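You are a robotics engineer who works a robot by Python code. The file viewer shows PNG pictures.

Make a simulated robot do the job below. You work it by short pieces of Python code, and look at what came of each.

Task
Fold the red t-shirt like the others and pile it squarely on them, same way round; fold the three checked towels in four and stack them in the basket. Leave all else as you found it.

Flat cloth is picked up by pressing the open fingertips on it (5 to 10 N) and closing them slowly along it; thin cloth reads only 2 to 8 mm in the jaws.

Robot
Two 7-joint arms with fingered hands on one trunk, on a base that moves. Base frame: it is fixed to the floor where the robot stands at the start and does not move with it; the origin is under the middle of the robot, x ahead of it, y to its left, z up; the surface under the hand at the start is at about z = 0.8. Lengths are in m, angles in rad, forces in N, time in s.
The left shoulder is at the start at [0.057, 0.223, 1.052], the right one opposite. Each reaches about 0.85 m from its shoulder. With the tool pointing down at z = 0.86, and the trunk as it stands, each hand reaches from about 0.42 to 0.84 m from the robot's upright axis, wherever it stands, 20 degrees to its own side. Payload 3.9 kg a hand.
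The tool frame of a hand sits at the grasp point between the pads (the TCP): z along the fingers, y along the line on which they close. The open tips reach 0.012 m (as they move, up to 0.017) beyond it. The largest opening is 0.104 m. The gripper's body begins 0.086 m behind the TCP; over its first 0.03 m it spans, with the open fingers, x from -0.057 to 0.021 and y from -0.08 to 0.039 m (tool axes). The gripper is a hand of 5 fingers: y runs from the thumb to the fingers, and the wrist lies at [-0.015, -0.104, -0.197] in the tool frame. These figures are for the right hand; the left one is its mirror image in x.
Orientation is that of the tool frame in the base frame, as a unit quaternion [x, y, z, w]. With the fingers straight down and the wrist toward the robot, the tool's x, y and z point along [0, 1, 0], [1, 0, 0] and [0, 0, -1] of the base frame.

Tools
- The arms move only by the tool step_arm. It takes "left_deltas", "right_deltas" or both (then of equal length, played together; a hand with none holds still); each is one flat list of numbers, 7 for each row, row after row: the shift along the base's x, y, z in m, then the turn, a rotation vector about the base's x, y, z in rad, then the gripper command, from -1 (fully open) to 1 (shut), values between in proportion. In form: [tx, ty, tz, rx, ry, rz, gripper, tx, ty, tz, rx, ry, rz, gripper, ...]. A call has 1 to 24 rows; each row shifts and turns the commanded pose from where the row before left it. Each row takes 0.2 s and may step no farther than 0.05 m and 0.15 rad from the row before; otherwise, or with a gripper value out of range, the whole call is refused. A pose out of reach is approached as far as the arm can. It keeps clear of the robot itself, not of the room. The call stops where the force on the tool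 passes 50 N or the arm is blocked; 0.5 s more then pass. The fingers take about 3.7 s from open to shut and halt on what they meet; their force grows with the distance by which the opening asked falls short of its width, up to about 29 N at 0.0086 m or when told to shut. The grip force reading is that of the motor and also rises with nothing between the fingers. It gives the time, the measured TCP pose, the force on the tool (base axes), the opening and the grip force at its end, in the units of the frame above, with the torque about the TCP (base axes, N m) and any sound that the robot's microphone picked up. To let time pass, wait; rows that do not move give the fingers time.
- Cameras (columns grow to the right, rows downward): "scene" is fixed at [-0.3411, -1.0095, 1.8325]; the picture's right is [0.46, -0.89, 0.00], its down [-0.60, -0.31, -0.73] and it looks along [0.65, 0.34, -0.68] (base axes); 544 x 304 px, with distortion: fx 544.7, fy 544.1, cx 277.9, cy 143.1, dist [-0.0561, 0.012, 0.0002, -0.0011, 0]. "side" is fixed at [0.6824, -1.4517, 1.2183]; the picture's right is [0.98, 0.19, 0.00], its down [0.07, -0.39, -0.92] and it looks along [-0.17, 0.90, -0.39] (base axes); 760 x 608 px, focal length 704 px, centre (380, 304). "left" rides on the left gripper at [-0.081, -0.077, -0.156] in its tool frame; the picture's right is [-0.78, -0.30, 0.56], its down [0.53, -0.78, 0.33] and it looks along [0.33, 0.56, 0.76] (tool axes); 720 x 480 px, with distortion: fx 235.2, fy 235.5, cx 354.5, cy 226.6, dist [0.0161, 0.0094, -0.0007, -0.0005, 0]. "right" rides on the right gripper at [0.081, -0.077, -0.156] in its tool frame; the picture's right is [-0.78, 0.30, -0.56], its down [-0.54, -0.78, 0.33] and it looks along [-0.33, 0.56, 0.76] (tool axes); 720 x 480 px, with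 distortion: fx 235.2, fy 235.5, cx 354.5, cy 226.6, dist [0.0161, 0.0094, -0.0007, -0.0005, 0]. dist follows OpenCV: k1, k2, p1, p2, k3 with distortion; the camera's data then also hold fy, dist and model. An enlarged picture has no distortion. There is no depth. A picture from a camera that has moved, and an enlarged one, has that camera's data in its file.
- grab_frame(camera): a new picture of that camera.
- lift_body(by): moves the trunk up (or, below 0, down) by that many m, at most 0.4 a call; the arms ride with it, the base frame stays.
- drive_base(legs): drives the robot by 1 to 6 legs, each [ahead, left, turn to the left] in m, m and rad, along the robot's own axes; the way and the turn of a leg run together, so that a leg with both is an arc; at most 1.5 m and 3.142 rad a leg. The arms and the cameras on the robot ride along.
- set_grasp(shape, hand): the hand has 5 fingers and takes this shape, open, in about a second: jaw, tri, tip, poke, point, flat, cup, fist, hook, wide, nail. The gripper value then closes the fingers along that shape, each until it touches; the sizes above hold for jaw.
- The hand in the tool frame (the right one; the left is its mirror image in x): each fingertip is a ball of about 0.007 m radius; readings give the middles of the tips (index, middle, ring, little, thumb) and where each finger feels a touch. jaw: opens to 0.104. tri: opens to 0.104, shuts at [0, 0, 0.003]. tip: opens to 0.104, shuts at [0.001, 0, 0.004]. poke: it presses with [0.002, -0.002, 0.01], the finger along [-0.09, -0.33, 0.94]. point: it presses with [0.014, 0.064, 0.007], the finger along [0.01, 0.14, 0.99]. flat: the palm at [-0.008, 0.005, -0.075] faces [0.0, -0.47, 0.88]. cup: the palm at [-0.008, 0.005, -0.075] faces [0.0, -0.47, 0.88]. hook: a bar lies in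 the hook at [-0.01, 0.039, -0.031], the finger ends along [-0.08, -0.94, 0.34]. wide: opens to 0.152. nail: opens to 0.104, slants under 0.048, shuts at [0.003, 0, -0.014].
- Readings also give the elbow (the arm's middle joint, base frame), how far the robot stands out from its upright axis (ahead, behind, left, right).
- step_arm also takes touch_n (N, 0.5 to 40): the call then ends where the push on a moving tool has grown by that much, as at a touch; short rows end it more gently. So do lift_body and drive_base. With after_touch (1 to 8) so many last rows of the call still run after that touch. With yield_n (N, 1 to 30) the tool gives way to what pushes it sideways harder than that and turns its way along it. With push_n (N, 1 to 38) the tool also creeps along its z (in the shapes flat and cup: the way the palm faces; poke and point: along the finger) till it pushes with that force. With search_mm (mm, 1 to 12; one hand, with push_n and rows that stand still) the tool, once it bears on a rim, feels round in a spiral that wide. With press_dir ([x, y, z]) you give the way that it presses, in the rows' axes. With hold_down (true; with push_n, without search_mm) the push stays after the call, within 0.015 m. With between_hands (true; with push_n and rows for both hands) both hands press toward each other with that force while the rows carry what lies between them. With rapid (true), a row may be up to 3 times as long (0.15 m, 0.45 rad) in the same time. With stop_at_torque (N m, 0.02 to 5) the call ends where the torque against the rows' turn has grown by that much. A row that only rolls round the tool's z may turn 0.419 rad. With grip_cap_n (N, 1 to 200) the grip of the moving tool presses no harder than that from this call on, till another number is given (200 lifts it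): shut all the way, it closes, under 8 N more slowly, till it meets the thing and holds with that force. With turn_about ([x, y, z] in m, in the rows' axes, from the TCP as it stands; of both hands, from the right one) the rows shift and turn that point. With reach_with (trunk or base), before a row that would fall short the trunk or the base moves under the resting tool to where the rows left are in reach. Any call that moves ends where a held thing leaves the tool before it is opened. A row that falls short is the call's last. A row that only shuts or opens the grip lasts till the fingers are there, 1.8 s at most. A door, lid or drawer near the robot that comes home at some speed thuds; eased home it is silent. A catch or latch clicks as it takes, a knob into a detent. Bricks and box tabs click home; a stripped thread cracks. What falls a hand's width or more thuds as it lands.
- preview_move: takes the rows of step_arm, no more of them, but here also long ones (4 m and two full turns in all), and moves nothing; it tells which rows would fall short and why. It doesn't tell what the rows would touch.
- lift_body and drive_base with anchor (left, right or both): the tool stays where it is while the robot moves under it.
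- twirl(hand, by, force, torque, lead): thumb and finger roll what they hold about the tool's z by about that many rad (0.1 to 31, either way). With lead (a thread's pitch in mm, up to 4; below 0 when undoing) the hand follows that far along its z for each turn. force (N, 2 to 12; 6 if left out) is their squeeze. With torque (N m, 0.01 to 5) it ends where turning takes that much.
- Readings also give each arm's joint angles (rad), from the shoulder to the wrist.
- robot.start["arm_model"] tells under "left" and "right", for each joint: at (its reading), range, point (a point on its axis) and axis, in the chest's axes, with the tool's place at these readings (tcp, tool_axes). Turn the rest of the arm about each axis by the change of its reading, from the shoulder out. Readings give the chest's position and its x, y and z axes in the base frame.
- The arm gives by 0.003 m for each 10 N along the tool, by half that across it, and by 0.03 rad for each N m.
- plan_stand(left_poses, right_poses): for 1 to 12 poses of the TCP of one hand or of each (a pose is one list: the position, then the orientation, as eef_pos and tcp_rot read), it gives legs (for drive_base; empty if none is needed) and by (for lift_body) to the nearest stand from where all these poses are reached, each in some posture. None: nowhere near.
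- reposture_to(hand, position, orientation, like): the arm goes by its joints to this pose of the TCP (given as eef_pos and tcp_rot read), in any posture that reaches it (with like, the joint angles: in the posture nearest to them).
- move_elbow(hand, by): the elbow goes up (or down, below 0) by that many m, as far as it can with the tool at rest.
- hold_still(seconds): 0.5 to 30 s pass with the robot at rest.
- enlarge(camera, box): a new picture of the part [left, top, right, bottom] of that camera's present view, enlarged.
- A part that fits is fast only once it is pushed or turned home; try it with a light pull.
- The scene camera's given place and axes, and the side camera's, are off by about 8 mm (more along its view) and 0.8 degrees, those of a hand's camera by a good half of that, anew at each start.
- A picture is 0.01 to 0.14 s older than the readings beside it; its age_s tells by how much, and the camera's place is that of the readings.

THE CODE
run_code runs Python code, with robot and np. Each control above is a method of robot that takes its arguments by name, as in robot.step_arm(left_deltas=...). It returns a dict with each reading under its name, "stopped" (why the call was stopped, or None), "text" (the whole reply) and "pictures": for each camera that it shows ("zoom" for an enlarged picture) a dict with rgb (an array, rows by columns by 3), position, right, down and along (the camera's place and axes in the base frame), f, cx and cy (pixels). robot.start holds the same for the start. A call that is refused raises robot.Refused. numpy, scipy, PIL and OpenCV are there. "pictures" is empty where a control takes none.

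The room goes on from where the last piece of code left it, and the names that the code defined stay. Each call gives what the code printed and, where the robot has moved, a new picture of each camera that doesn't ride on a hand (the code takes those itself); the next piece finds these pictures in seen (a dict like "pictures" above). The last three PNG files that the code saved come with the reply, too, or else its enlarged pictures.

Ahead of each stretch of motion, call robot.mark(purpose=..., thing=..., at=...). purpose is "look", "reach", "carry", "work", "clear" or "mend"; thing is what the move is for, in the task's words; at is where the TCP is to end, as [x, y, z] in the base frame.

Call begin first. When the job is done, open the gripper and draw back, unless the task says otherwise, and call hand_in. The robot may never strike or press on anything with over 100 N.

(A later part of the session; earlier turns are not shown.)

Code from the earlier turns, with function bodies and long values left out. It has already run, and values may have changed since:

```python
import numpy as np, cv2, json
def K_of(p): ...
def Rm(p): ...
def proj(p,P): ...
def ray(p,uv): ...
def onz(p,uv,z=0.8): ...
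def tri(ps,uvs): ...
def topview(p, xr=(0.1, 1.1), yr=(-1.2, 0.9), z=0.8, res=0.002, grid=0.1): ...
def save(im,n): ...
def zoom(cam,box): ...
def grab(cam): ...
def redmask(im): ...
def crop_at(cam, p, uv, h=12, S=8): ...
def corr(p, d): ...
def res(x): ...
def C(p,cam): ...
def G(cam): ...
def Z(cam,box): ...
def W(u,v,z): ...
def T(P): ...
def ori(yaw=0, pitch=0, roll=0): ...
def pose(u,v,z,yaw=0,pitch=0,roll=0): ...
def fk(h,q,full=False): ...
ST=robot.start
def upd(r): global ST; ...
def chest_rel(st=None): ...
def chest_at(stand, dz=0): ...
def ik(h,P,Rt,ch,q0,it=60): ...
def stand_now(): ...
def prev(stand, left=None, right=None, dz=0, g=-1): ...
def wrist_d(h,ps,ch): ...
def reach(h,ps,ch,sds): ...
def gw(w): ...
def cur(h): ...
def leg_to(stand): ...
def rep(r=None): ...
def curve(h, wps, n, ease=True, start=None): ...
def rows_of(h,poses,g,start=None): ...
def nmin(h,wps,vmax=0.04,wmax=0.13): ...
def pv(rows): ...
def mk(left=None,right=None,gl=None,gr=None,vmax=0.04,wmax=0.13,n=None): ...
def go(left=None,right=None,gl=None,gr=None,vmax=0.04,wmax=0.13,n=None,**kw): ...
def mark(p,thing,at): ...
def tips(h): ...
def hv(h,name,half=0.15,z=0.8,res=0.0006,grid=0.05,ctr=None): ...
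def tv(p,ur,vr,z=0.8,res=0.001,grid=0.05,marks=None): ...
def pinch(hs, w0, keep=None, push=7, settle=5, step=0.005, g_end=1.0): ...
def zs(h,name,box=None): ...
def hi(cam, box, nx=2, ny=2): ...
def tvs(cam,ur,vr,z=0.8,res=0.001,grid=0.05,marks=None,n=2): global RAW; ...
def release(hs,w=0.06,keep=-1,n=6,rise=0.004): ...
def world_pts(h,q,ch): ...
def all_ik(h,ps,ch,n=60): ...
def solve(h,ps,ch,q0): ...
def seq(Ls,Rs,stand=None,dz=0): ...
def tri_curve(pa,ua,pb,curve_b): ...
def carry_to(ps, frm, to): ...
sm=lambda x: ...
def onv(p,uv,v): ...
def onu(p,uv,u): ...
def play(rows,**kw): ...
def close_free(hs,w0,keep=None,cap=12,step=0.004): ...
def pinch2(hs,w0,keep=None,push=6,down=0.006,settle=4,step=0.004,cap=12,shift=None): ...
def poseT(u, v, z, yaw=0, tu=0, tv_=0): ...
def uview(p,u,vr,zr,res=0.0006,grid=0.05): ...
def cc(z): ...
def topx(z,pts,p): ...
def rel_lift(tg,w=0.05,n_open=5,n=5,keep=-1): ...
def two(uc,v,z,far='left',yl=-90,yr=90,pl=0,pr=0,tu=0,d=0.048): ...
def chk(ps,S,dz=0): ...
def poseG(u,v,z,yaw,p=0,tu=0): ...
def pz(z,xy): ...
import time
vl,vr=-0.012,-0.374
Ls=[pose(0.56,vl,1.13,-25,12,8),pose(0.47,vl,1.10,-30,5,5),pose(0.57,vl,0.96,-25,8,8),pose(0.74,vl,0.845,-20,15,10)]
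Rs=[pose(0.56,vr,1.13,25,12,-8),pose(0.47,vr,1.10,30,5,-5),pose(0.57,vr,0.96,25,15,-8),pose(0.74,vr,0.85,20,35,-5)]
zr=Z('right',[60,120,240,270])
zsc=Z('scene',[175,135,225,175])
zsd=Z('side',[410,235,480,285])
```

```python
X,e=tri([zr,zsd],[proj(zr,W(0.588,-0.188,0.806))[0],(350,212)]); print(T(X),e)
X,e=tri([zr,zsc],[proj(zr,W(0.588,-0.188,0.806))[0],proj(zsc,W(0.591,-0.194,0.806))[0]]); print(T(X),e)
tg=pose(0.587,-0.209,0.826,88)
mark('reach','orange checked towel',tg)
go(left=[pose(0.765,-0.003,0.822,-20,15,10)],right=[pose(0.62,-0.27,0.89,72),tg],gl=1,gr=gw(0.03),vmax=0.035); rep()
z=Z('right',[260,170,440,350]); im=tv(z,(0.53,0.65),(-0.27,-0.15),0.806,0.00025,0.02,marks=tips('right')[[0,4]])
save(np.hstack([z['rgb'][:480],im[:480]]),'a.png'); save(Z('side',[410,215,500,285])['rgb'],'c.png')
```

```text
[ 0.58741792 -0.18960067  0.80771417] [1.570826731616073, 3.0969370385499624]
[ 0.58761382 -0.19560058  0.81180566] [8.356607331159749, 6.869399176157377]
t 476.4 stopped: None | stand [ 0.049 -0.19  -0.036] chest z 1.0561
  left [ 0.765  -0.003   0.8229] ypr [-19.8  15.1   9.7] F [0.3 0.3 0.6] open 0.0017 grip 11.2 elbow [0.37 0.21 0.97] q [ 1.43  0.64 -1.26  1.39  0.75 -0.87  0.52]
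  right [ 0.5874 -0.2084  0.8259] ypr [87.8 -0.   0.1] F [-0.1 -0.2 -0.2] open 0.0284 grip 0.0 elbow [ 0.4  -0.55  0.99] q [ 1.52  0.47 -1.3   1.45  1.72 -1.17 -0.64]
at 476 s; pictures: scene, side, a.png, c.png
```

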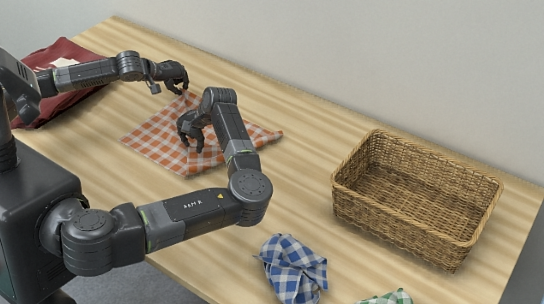

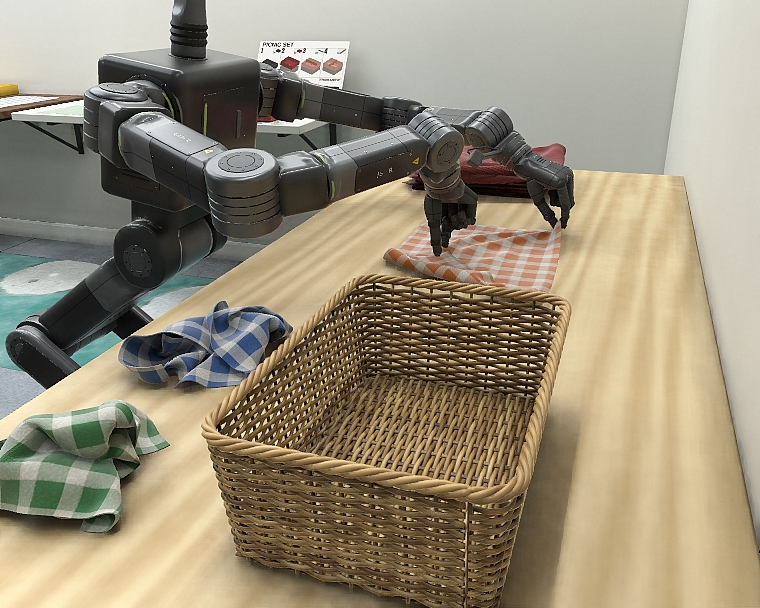

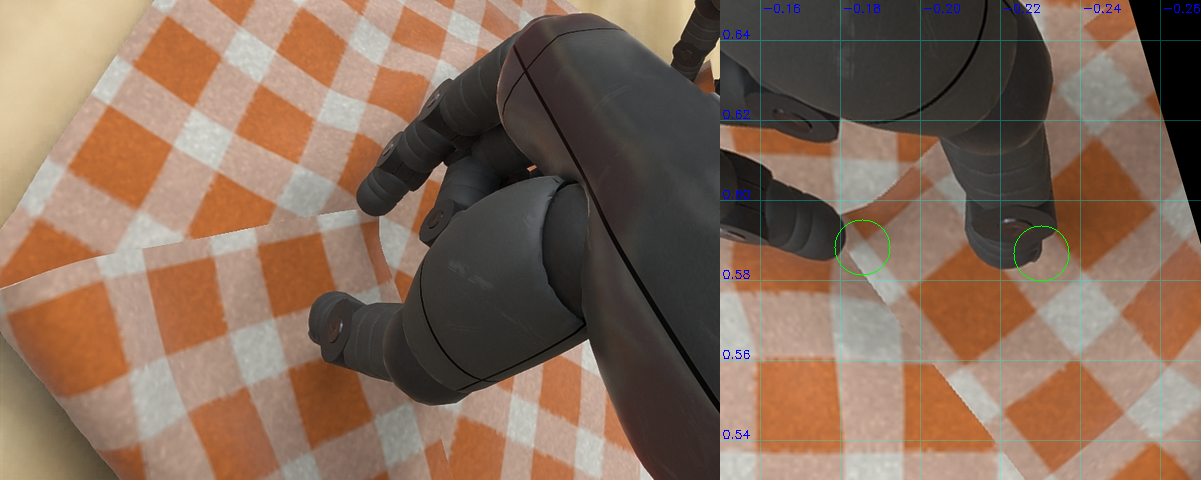

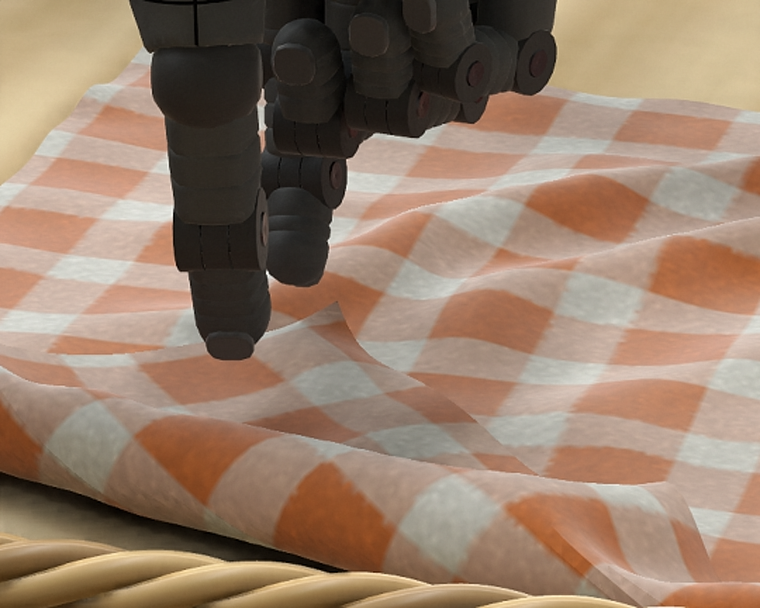

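```python
pinch2(['right'],{'right':0.03},{'right':1},push=3.5,down=0.009,cap=11,step=0.004,shift={'right':(0.008,0.011)},settle=4)
R_=T(ST['right_eef_pos'])
mark('work','orange checked towel',pose(0.49,-0.39,0.85))
go(right=[pose(R_[0]-0.005,R_[1]-0.015,0.855,85)],gr=1,n=4); rep()
save(Z('right',[230,150,450,370])['rgb'],'a.png'); save(Z('side',[380,195,510,295])['rgb'],'c.png')
```

```text
t 478.0 stopped: None | stand [ 0.049 -0.19  -0.036] chest z 1.0561
  left [ 0.765  -0.0032  0.8224] ypr [-19.8  15.1   9.7] F [0.4 0.8 0.6] open 0.0017 grip 10.7 elbow [0.37 0.21 0.97] q [ 1.43  0.64 -1.26  1.39  0.75 -0.87  0.52]
  right [ 0.5955 -0.1969  0.813 ] ypr [87.8 -0.1 -0. ] F [-0.7 -0.3  4.1] open 0.029 grip 0.1 elbow [ 0.41 -0.53  0.98] q [ 1.5   0.42 -1.31  1.39  1.71 -1.16 -0.66]
t 480.4 stopped: None | stand [ 0.049 -0.19  -0.036] chest z 1.0561
  left [ 0.765  -0.0032  0.8225] ypr [-19.8  15.1   9.7] F [0.5 0.9 0.5] open 0.0017 grip 11.8 elbow [0.37 0.21 0.97] q [ 1.43  0.64 -1.26  1.39  0.75 -0.87  0.52]
  right [ 0.596  -0.1845  0.8118] ypr [87.8 -0.1 -0. ] F [-0.6 -0.7  2.8] open 0.0056 grip 11.2 elbow [ 0.41 -0.52  0.98] q [ 1.5   0.39 -1.31  1.37  1.7  -1.15 -0.65]
!! stopped in row 3 (right hand): the held thing left the tool; the commanded pose is now the measured one []
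t 481.3 stopped: stopped in row 3 (right hand): the held thing left the tool; the commanded pose is now the measured one | stand [ 0.049 -0.19  -0.036] chest z 1.0561
  left [ 0.7649 -0.0033  0.8232] ypr [-19.8  15.3   9.7] F [0.7 0.8 0.6] open 0.0017 grip 10.7 elbow [0.37 0.21 0.97] q [ 1.43  0.64 -1.26  1.39  0.75 -0.87  0.52]
  right [ 0.5927 -0.195   0.8392] ypr [86.2  0.  -0.5] F [-0.4 -0.1 -0.3] open 0.0 grip 2.2 elbow [ 0.41 -0.53  0.99] q [ 1.53  0.44 -1.29  1.44  1.7  -1.18 -0.59]
at 481 s; pictures: scene, side, a.png, c.png
```

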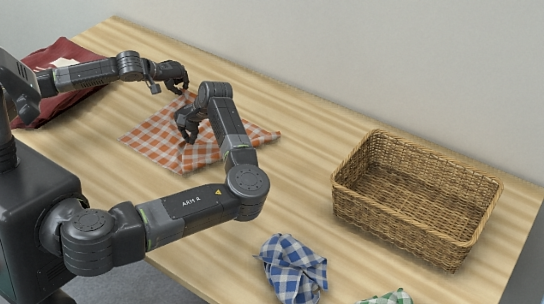

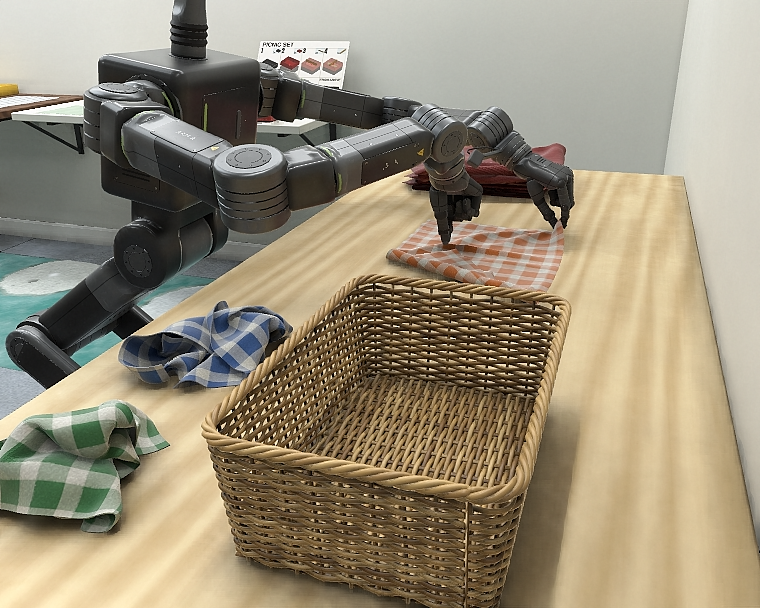

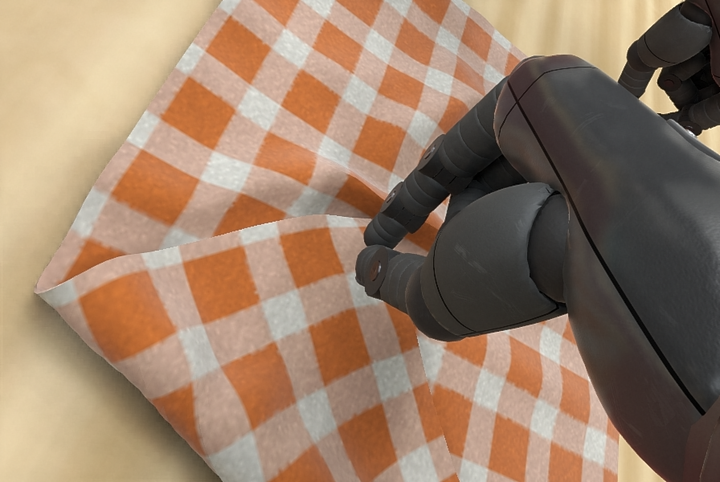

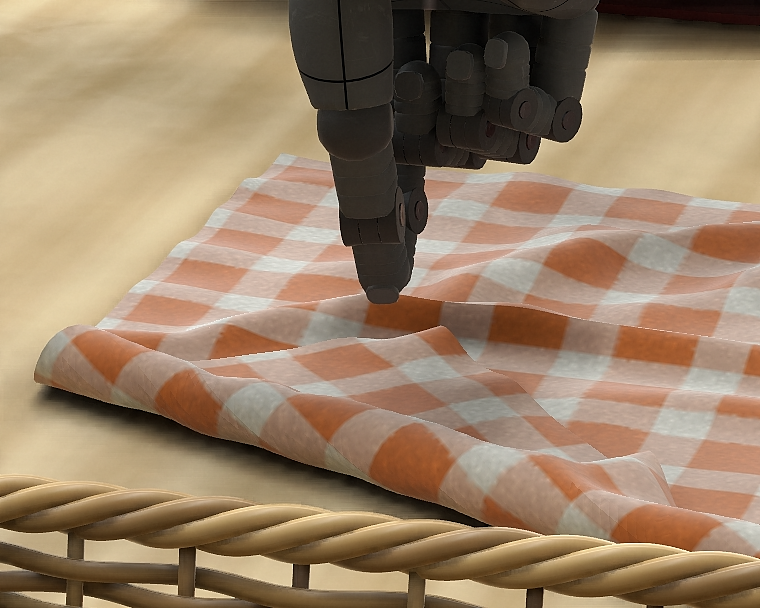

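```python
z=Z('right',[230,150,450,370]); zsc=Z('scene',[160,125,230,185])
save(np.hstack([tv(p,(0.50,0.70),(-0.32,-0.12),0.806,0.0003,0.02,marks=tips('right')[[0,4]]) for p in (z,zsc)]),'a.png')
zsd=Z('side',[380,195,510,295]); print(T(onz(zsd,np.array([[442.,325.]]),0.806)[0]),T(onz(zsd,np.array([[442.,325.]]),0.81)[0]))
```

```text
[ 0.60482027 -0.16299814  0.806     ] [ 0.60749507 -0.17454829  0.81      ]
at 481 s; pictures: a.png
```

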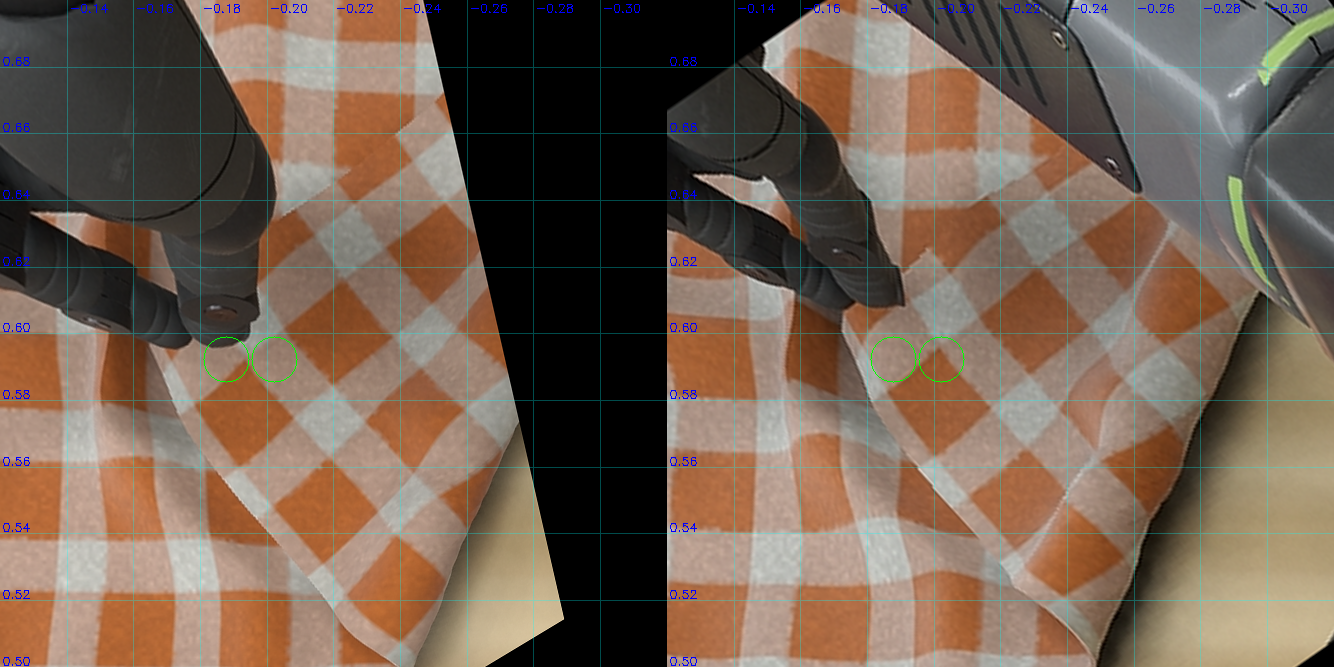

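```python
mark('mend','orange checked towel',pose(0.6,-0.195,0.812))
go(right=[pose(0.600,-0.209,0.822,88)],gr=gw(0.036),n=6)
pinch2(['right'],{'right':0.036},{'right':1},push=5,down=0.005,cap=11,step=0.004,settle=3)
save(Z('right',[230,150,450,370])['rgb'],'b.png')
R_=T(ST['right_eef_pos'])
mark('work','orange checked towel',pose(0.49,-0.39,0.85))
go(right=[pose(R_[0]-0.003,R_[1]-0.01,0.85,86)],gr=1,n=5); rep()
save(Z('right',[230,150,450,370])['rgb'],'a.png'); save(Z('side',[380,195,510,295])['rgb'],'c.png')
```

```text
t 484.0 stopped: None | stand [ 0.049 -0.19  -0.036] chest z 1.0562
  left [ 0.765  -0.0032  0.8226] ypr [-19.8  15.1   9.7] F [0.5 0.5 0.5] open 0.0017 grip 10.9 elbow [0.37 0.21 0.97] q [ 1.43  0.64 -1.26  1.39  0.75 -0.87  0.52]
  right [ 0.6007 -0.2088  0.8132] ypr [87.9  0.1 -0.2] F [-0.1 -0.3  5.8] open 0.0347 grip 0.0 elbow [ 0.41 -0.54  0.98] q [ 1.48  0.44 -1.28  1.38  1.71 -1.18 -0.7 ]
t 486.6 stopped: None | stand [ 0.049 -0.19  -0.036] chest z 1.0561
  left [ 0.765  -0.0035  0.8233] ypr [-19.8  15.3   9.7] F [0.6 0.4 0.5] open 0.0017 grip 10.6 elbow [0.37 0.21 0.97] q [ 1.43  0.64 -1.26  1.39  0.75 -0.87  0.52]
  right [ 0.6013 -0.1934  0.8115] ypr [87.9  0.1 -0.1] F [-0.3 -1.6  4.7] open 0.0142 grip 11.6 elbow [ 0.41 -0.52  0.98] q [ 1.48  0.4  -1.29  1.36  1.69 -1.17 -0.68]
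t 488.1 stopped: None | stand [ 0.049 -0.19  -0.036] chest z 1.056
  left [ 0.7652 -0.0032  0.8232] ypr [-19.8  15.1   9.7] F [0.6 0.6 0.5] open 0.0017 grip 10.7 elbow [0.37 0.21 0.97] q [ 1.43  0.64 -1.26  1.39  0.75 -0.87  0.52]
  right [ 0.598  -0.2037  0.8475] ypr [86.2 -0.1 -0. ] F [ 0.1  0.  -0.3] open 0.0112 grip 11.2 elbow [ 0.41 -0.54  0.99] q [ 1.53  0.44 -1.26  1.41  1.7  -1.22 -0.61]
at 488 s; pictures: scene, side, b.png, a.png, c.png
```

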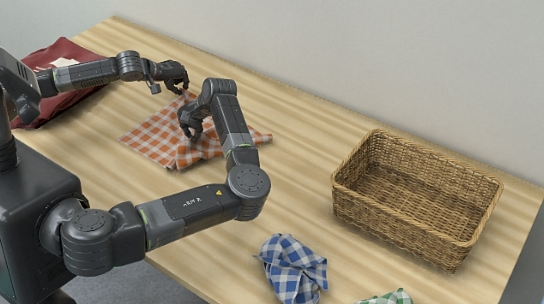

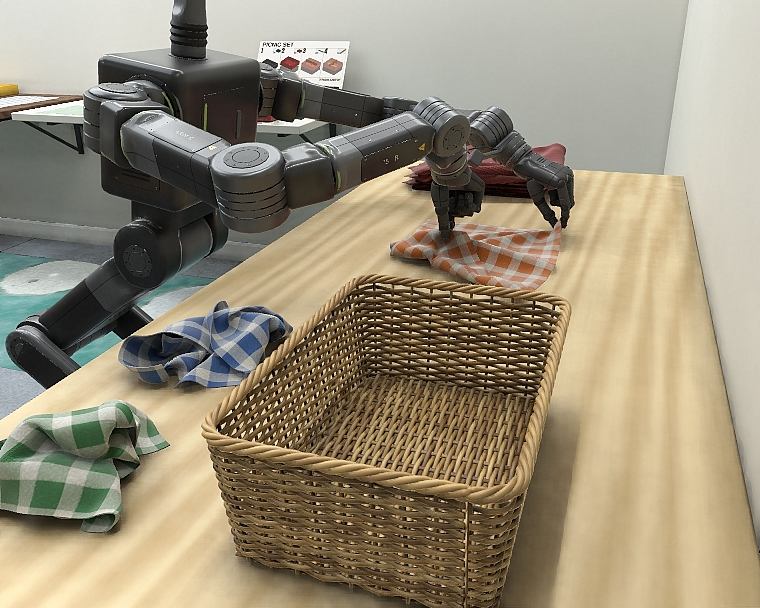

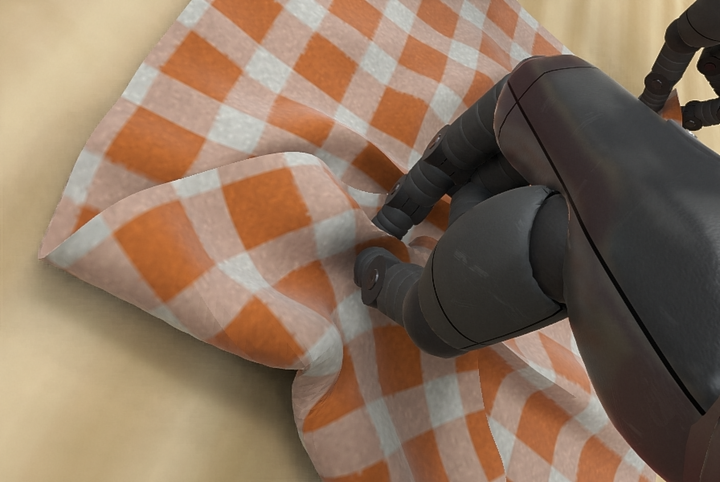

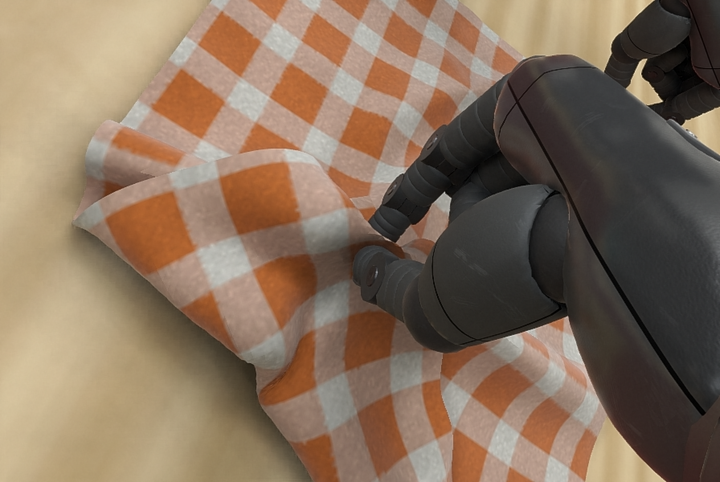

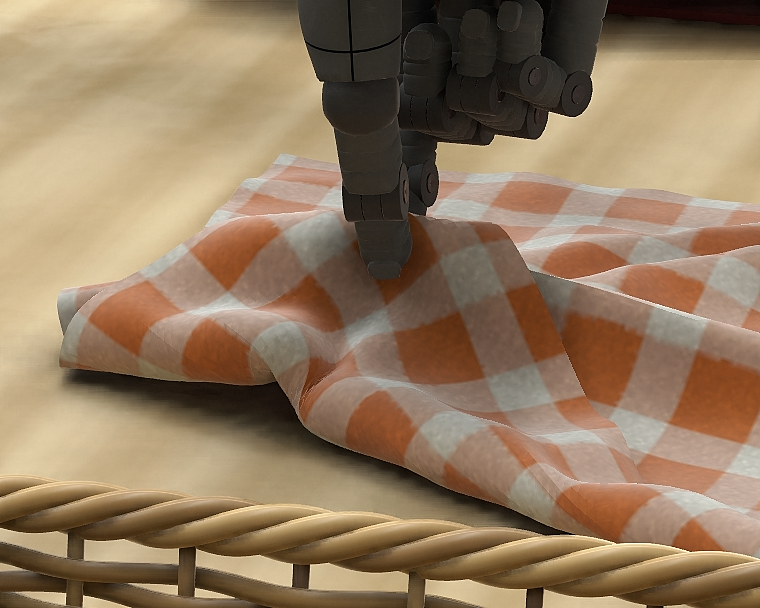

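```python
go(right=[pose(0.555,-0.258,0.865,75)],gr=1,n=9,grip_cap_n=4,touch_n=7); rep()
save(Z('right',[200,130,480,400])['rgb'],'a.png'); save(Z('side',[340,175,590,315])['rgb'],'c.png')
```

```text
t 491.5 stopped: None | stand [ 0.049 -0.19  -0.036] chest z 1.0563
  left [ 0.7651 -0.0036  0.8231] ypr [-19.8  15.1   9.7] F [0.7 0.6 0.4] open 0.0017 grip 11.1 elbow [0.37 0.21 0.97] q [ 1.43  0.64 -1.26  1.39  0.75 -0.87  0.52]
  right [ 0.5548 -0.2586  0.8649] ypr [75.3 -0.2  0.2] F [ 0.1  0.  -0.3] open 0.0096 grip 4.0 elbow [ 0.37 -0.61  1.  ] q [ 1.54  0.69 -1.25  1.75  1.63 -1.16 -0.3 ]
at 491 s; pictures: scene, side, a.png, c.png
```

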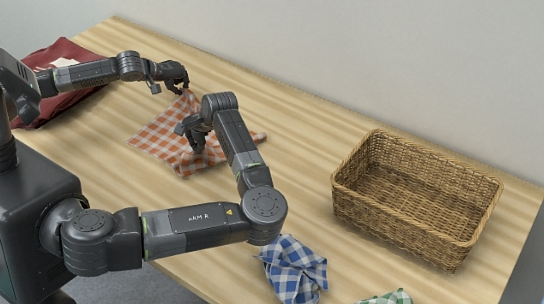

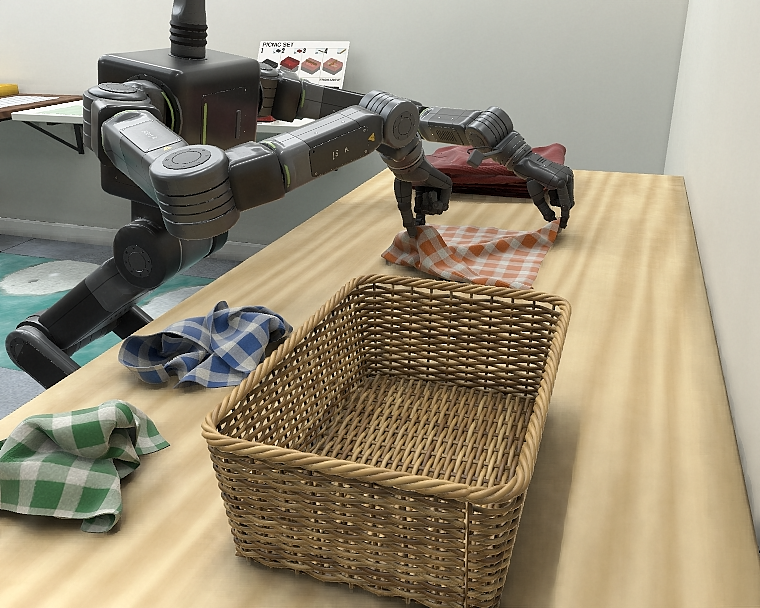

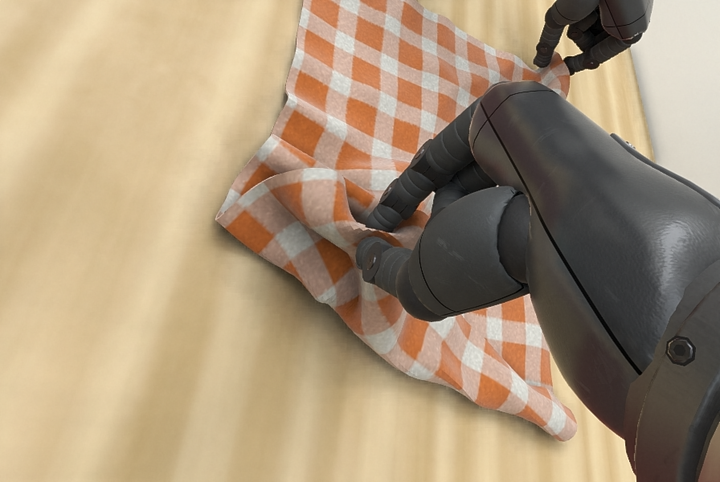

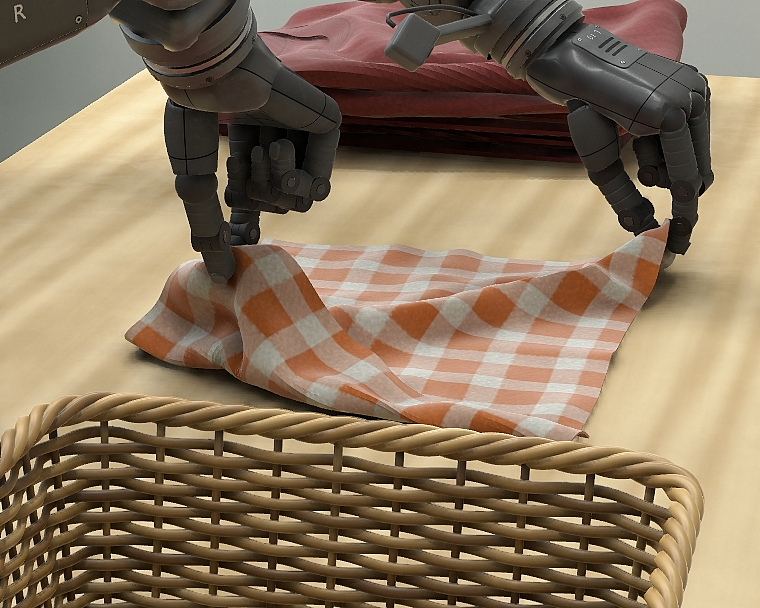

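```python
go(right=[pose(0.53,-0.315,0.875,55),pose(0.51,-0.352,0.85,40)],gr=1,n=8); rep()
save(G('right')['rgb'],'a.png'); save(Z('side',[300,175,590,335])['rgb'],'c.png'); save(tvs('scene',(0.42,0.82),(-0.45,0.05),0.804,0.0006,0.05),'b.png')
```

```text
t 493.5 stopped: None | stand [ 0.049 -0.19  -0.036] chest z 1.0563
  left [ 0.7652 -0.004   0.8232] ypr [-19.8  15.1   9.7] F [0.6 0.6 0.7] open 0.0017 grip 10.8 elbow [0.37 0.21 0.97] q [ 1.43  0.63 -1.26  1.39  0.75 -0.87  0.51]
  right [ 0.5098 -0.352   0.8503] ypr [39.7  0.3  0. ] F [ 0.2  0.1 -0.2] open 0.0096 grip 3.9 elbow [ 0.28 -0.69  1.01] q [ 1.46  1.05 -1.25  2.18  1.23 -1.12  0.46]
at 494 s; pictures: scene, side, a.png, c.png, b.png
```

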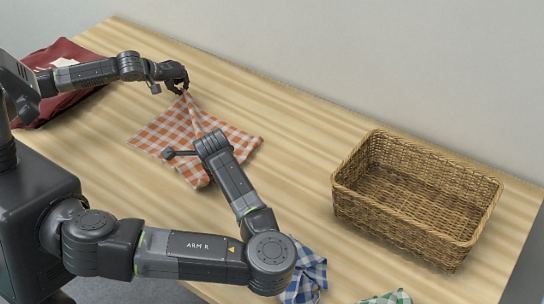

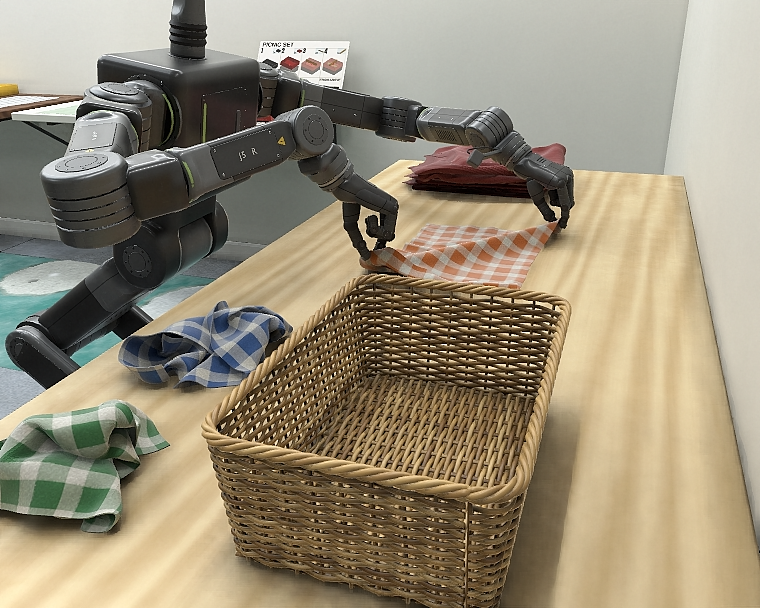

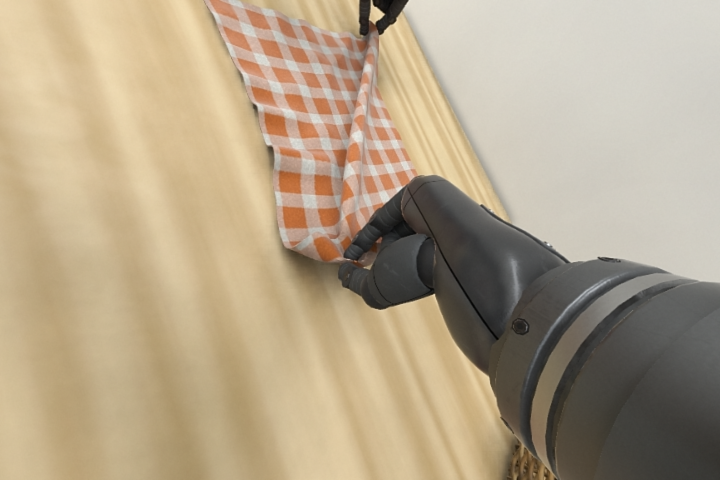

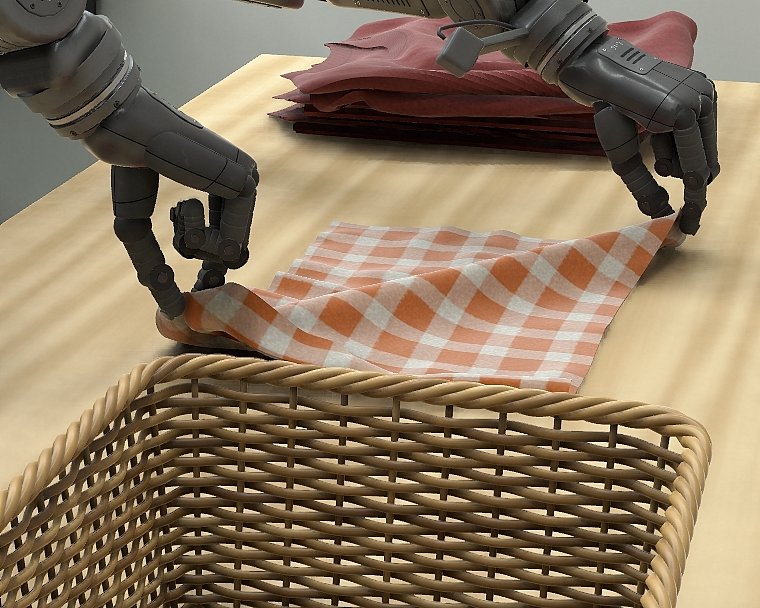

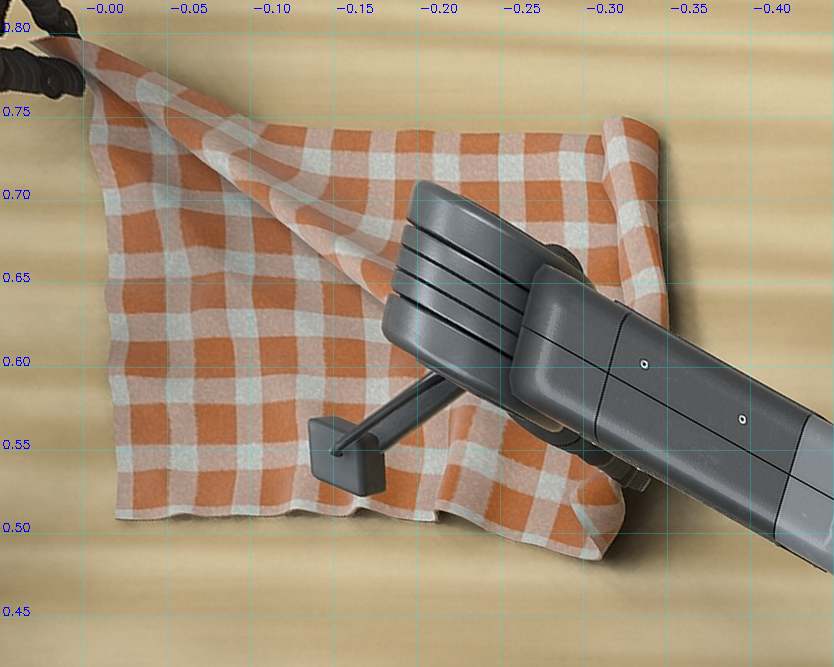

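```python
yaw=-55; d=np.array([np.cos(np.radians(yaw)),np.sin(np.radians(yaw))])
c=np.array([0.5145,-0.0245])+d*0.025
tg=pose(c[0],c[1],0.823,yaw)
mark('reach','orange checked towel',tg)
rel_lift({'left':[pose(0.76,0.005,0.865,-22,12,8),pose(0.62,-0.02,0.885,-40,4,3),pose(c[0]+0.005,c[1],0.85,yaw+2),tg]},keep=0,w=0.035,n_open=4,n=13)
z=Z('left',[280,170,460,350]); 
im=tv(z,(0.47,0.59),(-0.10,0.02),0.802,0.00025,0.02,marks=tips('left')[[0,4]])
save(np.hstack([z['rgb'][:480],im[:480]]),'a.png'); save(G('left')['rgb'],'b.png')
```

```text
t 498.5 stopped: None | stand [ 0.049 -0.19  -0.036] chest z 1.0552
  left [ 0.5284 -0.0445  0.8226] ypr [-55.1   0.2   0.1] F [0.9 0.7 0.6] open 0.0363 grip 0.1 elbow [0.3  0.29 0.99] q [ 1.4   0.97 -1.24  2.01  1.39 -1.04  0.04]
  right [ 0.5098 -0.3517  0.8507] ypr [39.7  0.2 -0.1] F [ 0.1  0.  -0.4] open 0.0096 grip 4.0 elbow [ 0.29 -0.69  1.01] q [ 1.5   1.06 -1.29  2.18  1.24 -1.1   0.46]
at 499 s; pictures: scene, side, a.png, b.png
```

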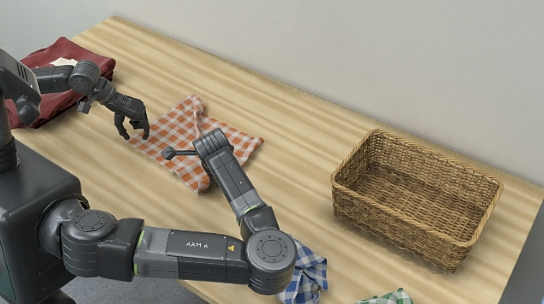

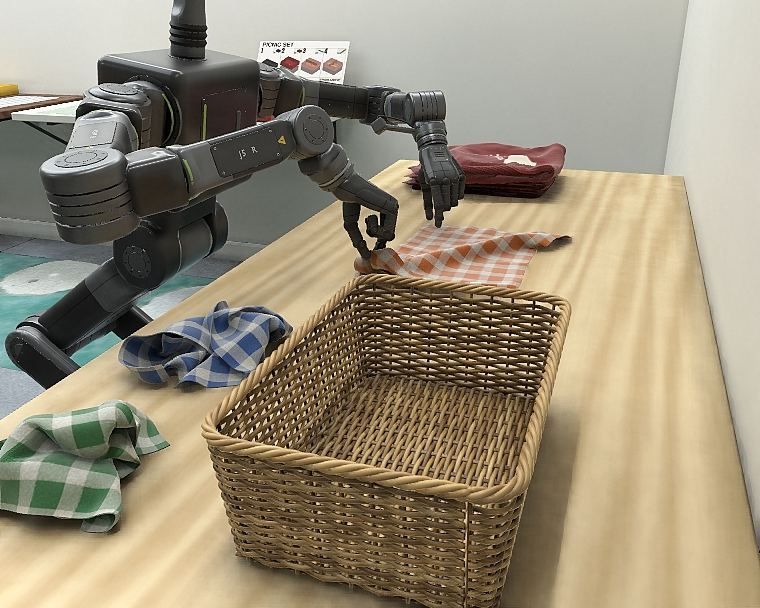

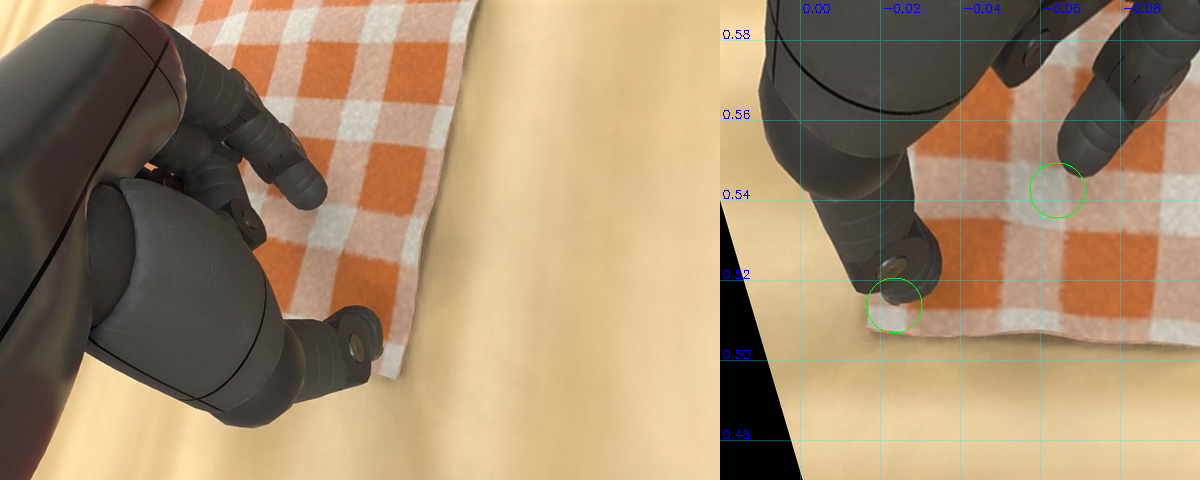

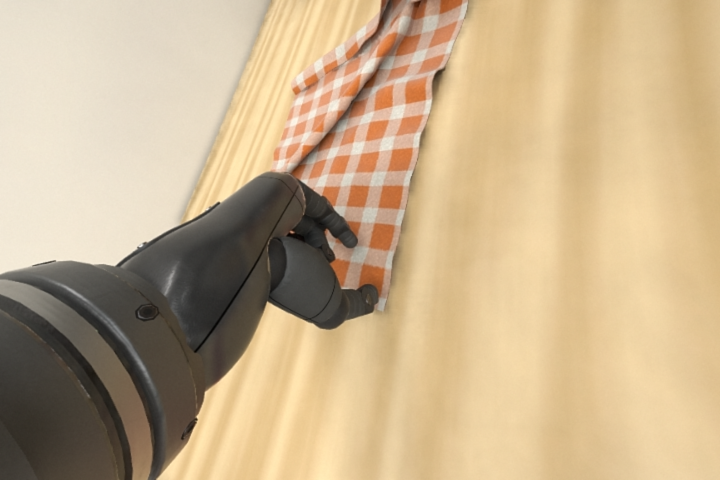

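```python
pinch2(['left'],{'left':0.035},{'left':1},push=6,down=0.007,cap=11,shift={'left':(0.001,-0.001)})
vl,vr=-0.035,-0.365
Ls=[poseT(0.57,-0.05,0.93,-55,4),poseT(0.70,vl,1.095,-55,15)]
Rs=[poseT(0.55,-0.358,0.94,32,4),poseT(0.70,vr,1.095,20,15)]
mark('work','orange checked towel',Rs[-1])
go(left=Ls,right=Rs,gl=1,gr=1,vmax=0.03,grip_cap_n=11); rep(); time.sleep(1)
z=Z('scene',[130,0,290,150]); save(uview(z,0.70,(-0.45,0.05),(0.78,1.15)),'a.png'); save(np.hstack([G('left')['rgb'],G('right')['rgb']]),'b.png'); save(Z('side',[430,50,590,290])['rgb'],'c.png')
```

```text
t 500.2 stopped: None | stand [ 0.049 -0.19  -0.036] chest z 1.0552
  left [ 0.53   -0.0456  0.8132] ypr [-55.1   0.2   0.1] F [0.3 1.7 6.6] open 0.032 grip 0.1 elbow [0.3  0.29 0.98] q [ 1.38  0.96 -1.25  2.    1.37 -1.03  0.03]
  right [ 0.5096 -0.3517  0.8505] ypr [39.7  0.3  0. ] F [ 0.2 -0.1 -0.3] open 0.0096 grip 4.1 elbow [ 0.29 -0.69  1.01] q [ 1.5   1.05 -1.29  2.18  1.24 -1.1   0.46]
t 502.9 stopped: None | stand [ 0.049 -0.19  -0.036] chest z 1.0552
  left [ 0.5383 -0.058   0.8115] ypr [-55.1   0.2   0.1] F [-0.2  2.4  6.3] open 0.0096 grip 10.8 elbow [0.31 0.28 0.98] q [ 1.38  0.91 -1.25  1.96  1.35 -1.03  0.05]
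  right [ 0.5096 -0.3517  0.8507] ypr [39.7  0.2 -0.1] F [ 0.1  0.  -0.3] open 0.0096 grip 3.9 elbow [ 0.29 -0.69  1.01] q [ 1.5   1.05 -1.29  2.18  1.24 -1.1   0.46]
t 506.4 stopped: None | stand [ 0.049 -0.19  -0.036] chest z 1.0563
  left [ 0.7004 -0.0346  1.0921] ypr [-55.9   8.5  12.5] F [0.7 0.4 0.1] open 0.0096 grip 10.6 elbow [0.39 0.19 1.1 ] q [ 1.9   0.57 -1.07  1.21  1.56 -1.35 -0.37]
  right [ 0.7003 -0.3656  1.0945] ypr [20.7 13.9 -5.2] F [ 0.   0.4 -0.6] open 0.0069 grip 10.7 elbow [ 0.37 -0.6   1.11] q [ 1.92  0.66 -1.15  1.46  1.2  -1.34  0.41]
at 510 s; pictures: scene, side, a.png, b.png, c.png
```

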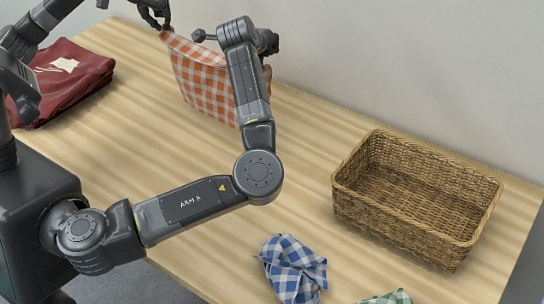

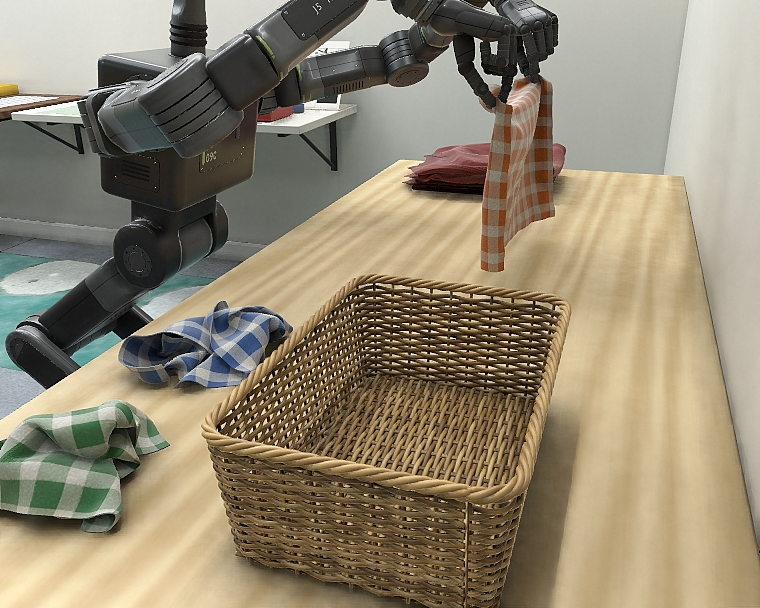

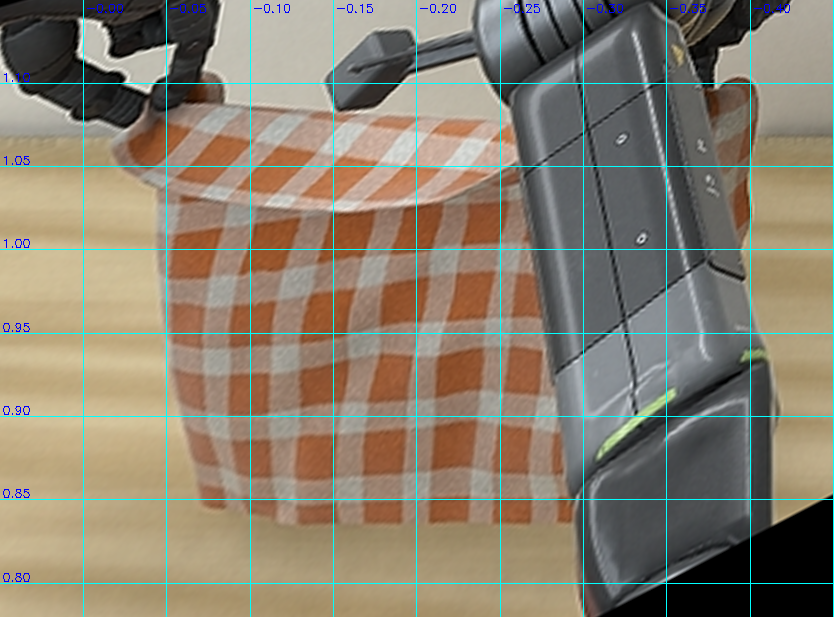

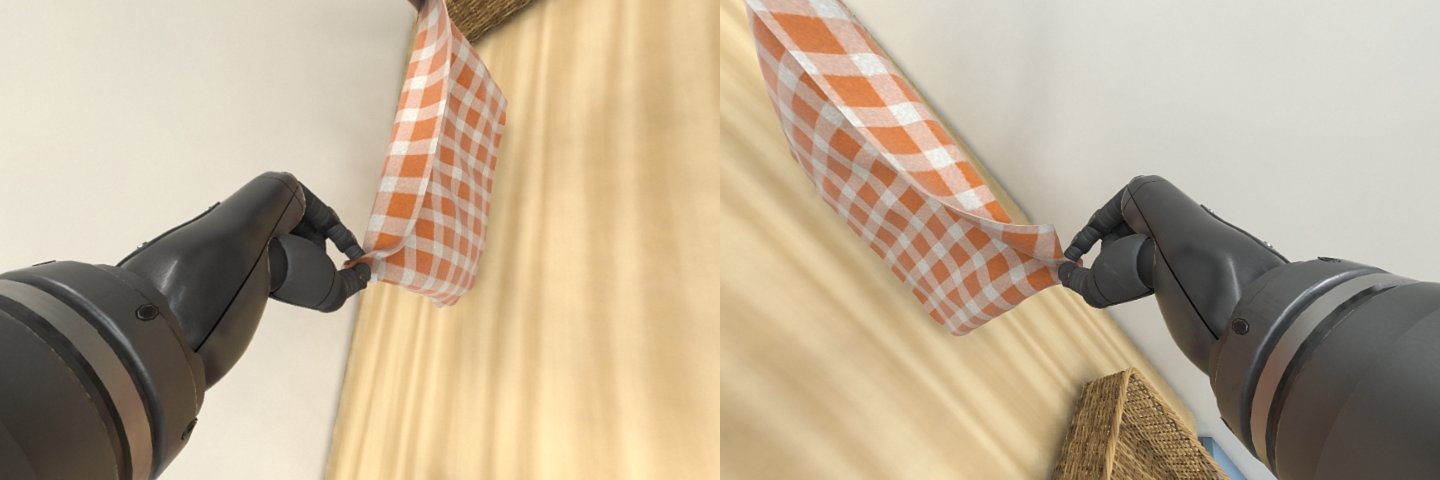

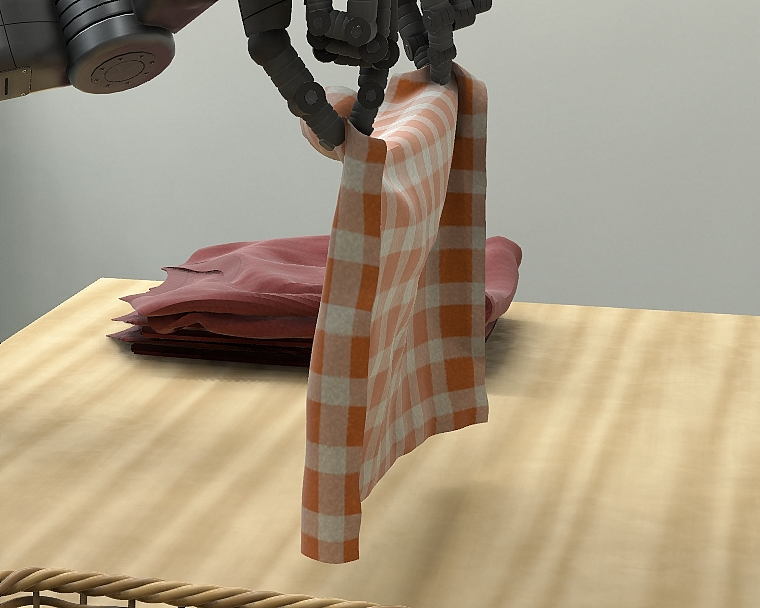

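```python
vl,vr=-0.028,-0.370
go(left=[poseT(0.69,vl,1.085,-15,12)],right=[poseT(0.69,vr,1.085,0,12)],gl=1,gr=1,wmax=0.11); rep(); time.sleep(1)
z=Z('scene',[130,0,290,150]); save(uview(z,0.69,(-0.45,0.05),(0.78,1.15)),'a.png'); save(np.hstack([G('left')['rgb'],G('right')['rgb']]),'b.png'); save(Z('side',[430,50,590,290])['rgb'],'c.png')
```

```text
t 512.4 stopped: None | stand [ 0.049 -0.19  -0.036] chest z 1.0561
  left [ 0.6904 -0.028   1.0845] ypr [-15.2  11.3   3. ] F [0.2 0.3 0.3] open 0.0096 grip 11.2 elbow [0.38 0.21 1.11] q [ 1.94  0.63 -1.2   1.48  1.19 -1.39  0.55]
  right [ 0.6903 -0.3695  1.0849] ypr [ 0.  12.1 -0.2] F [ 0.2  0.2 -0.7] open 0.0066 grip 11.5 elbow [ 0.38 -0.59  1.11] q [ 1.96  0.64 -1.22  1.53  1.06 -1.49  0.82]
at 513 s; pictures: scene, side, a.png, b.png, c.png
```

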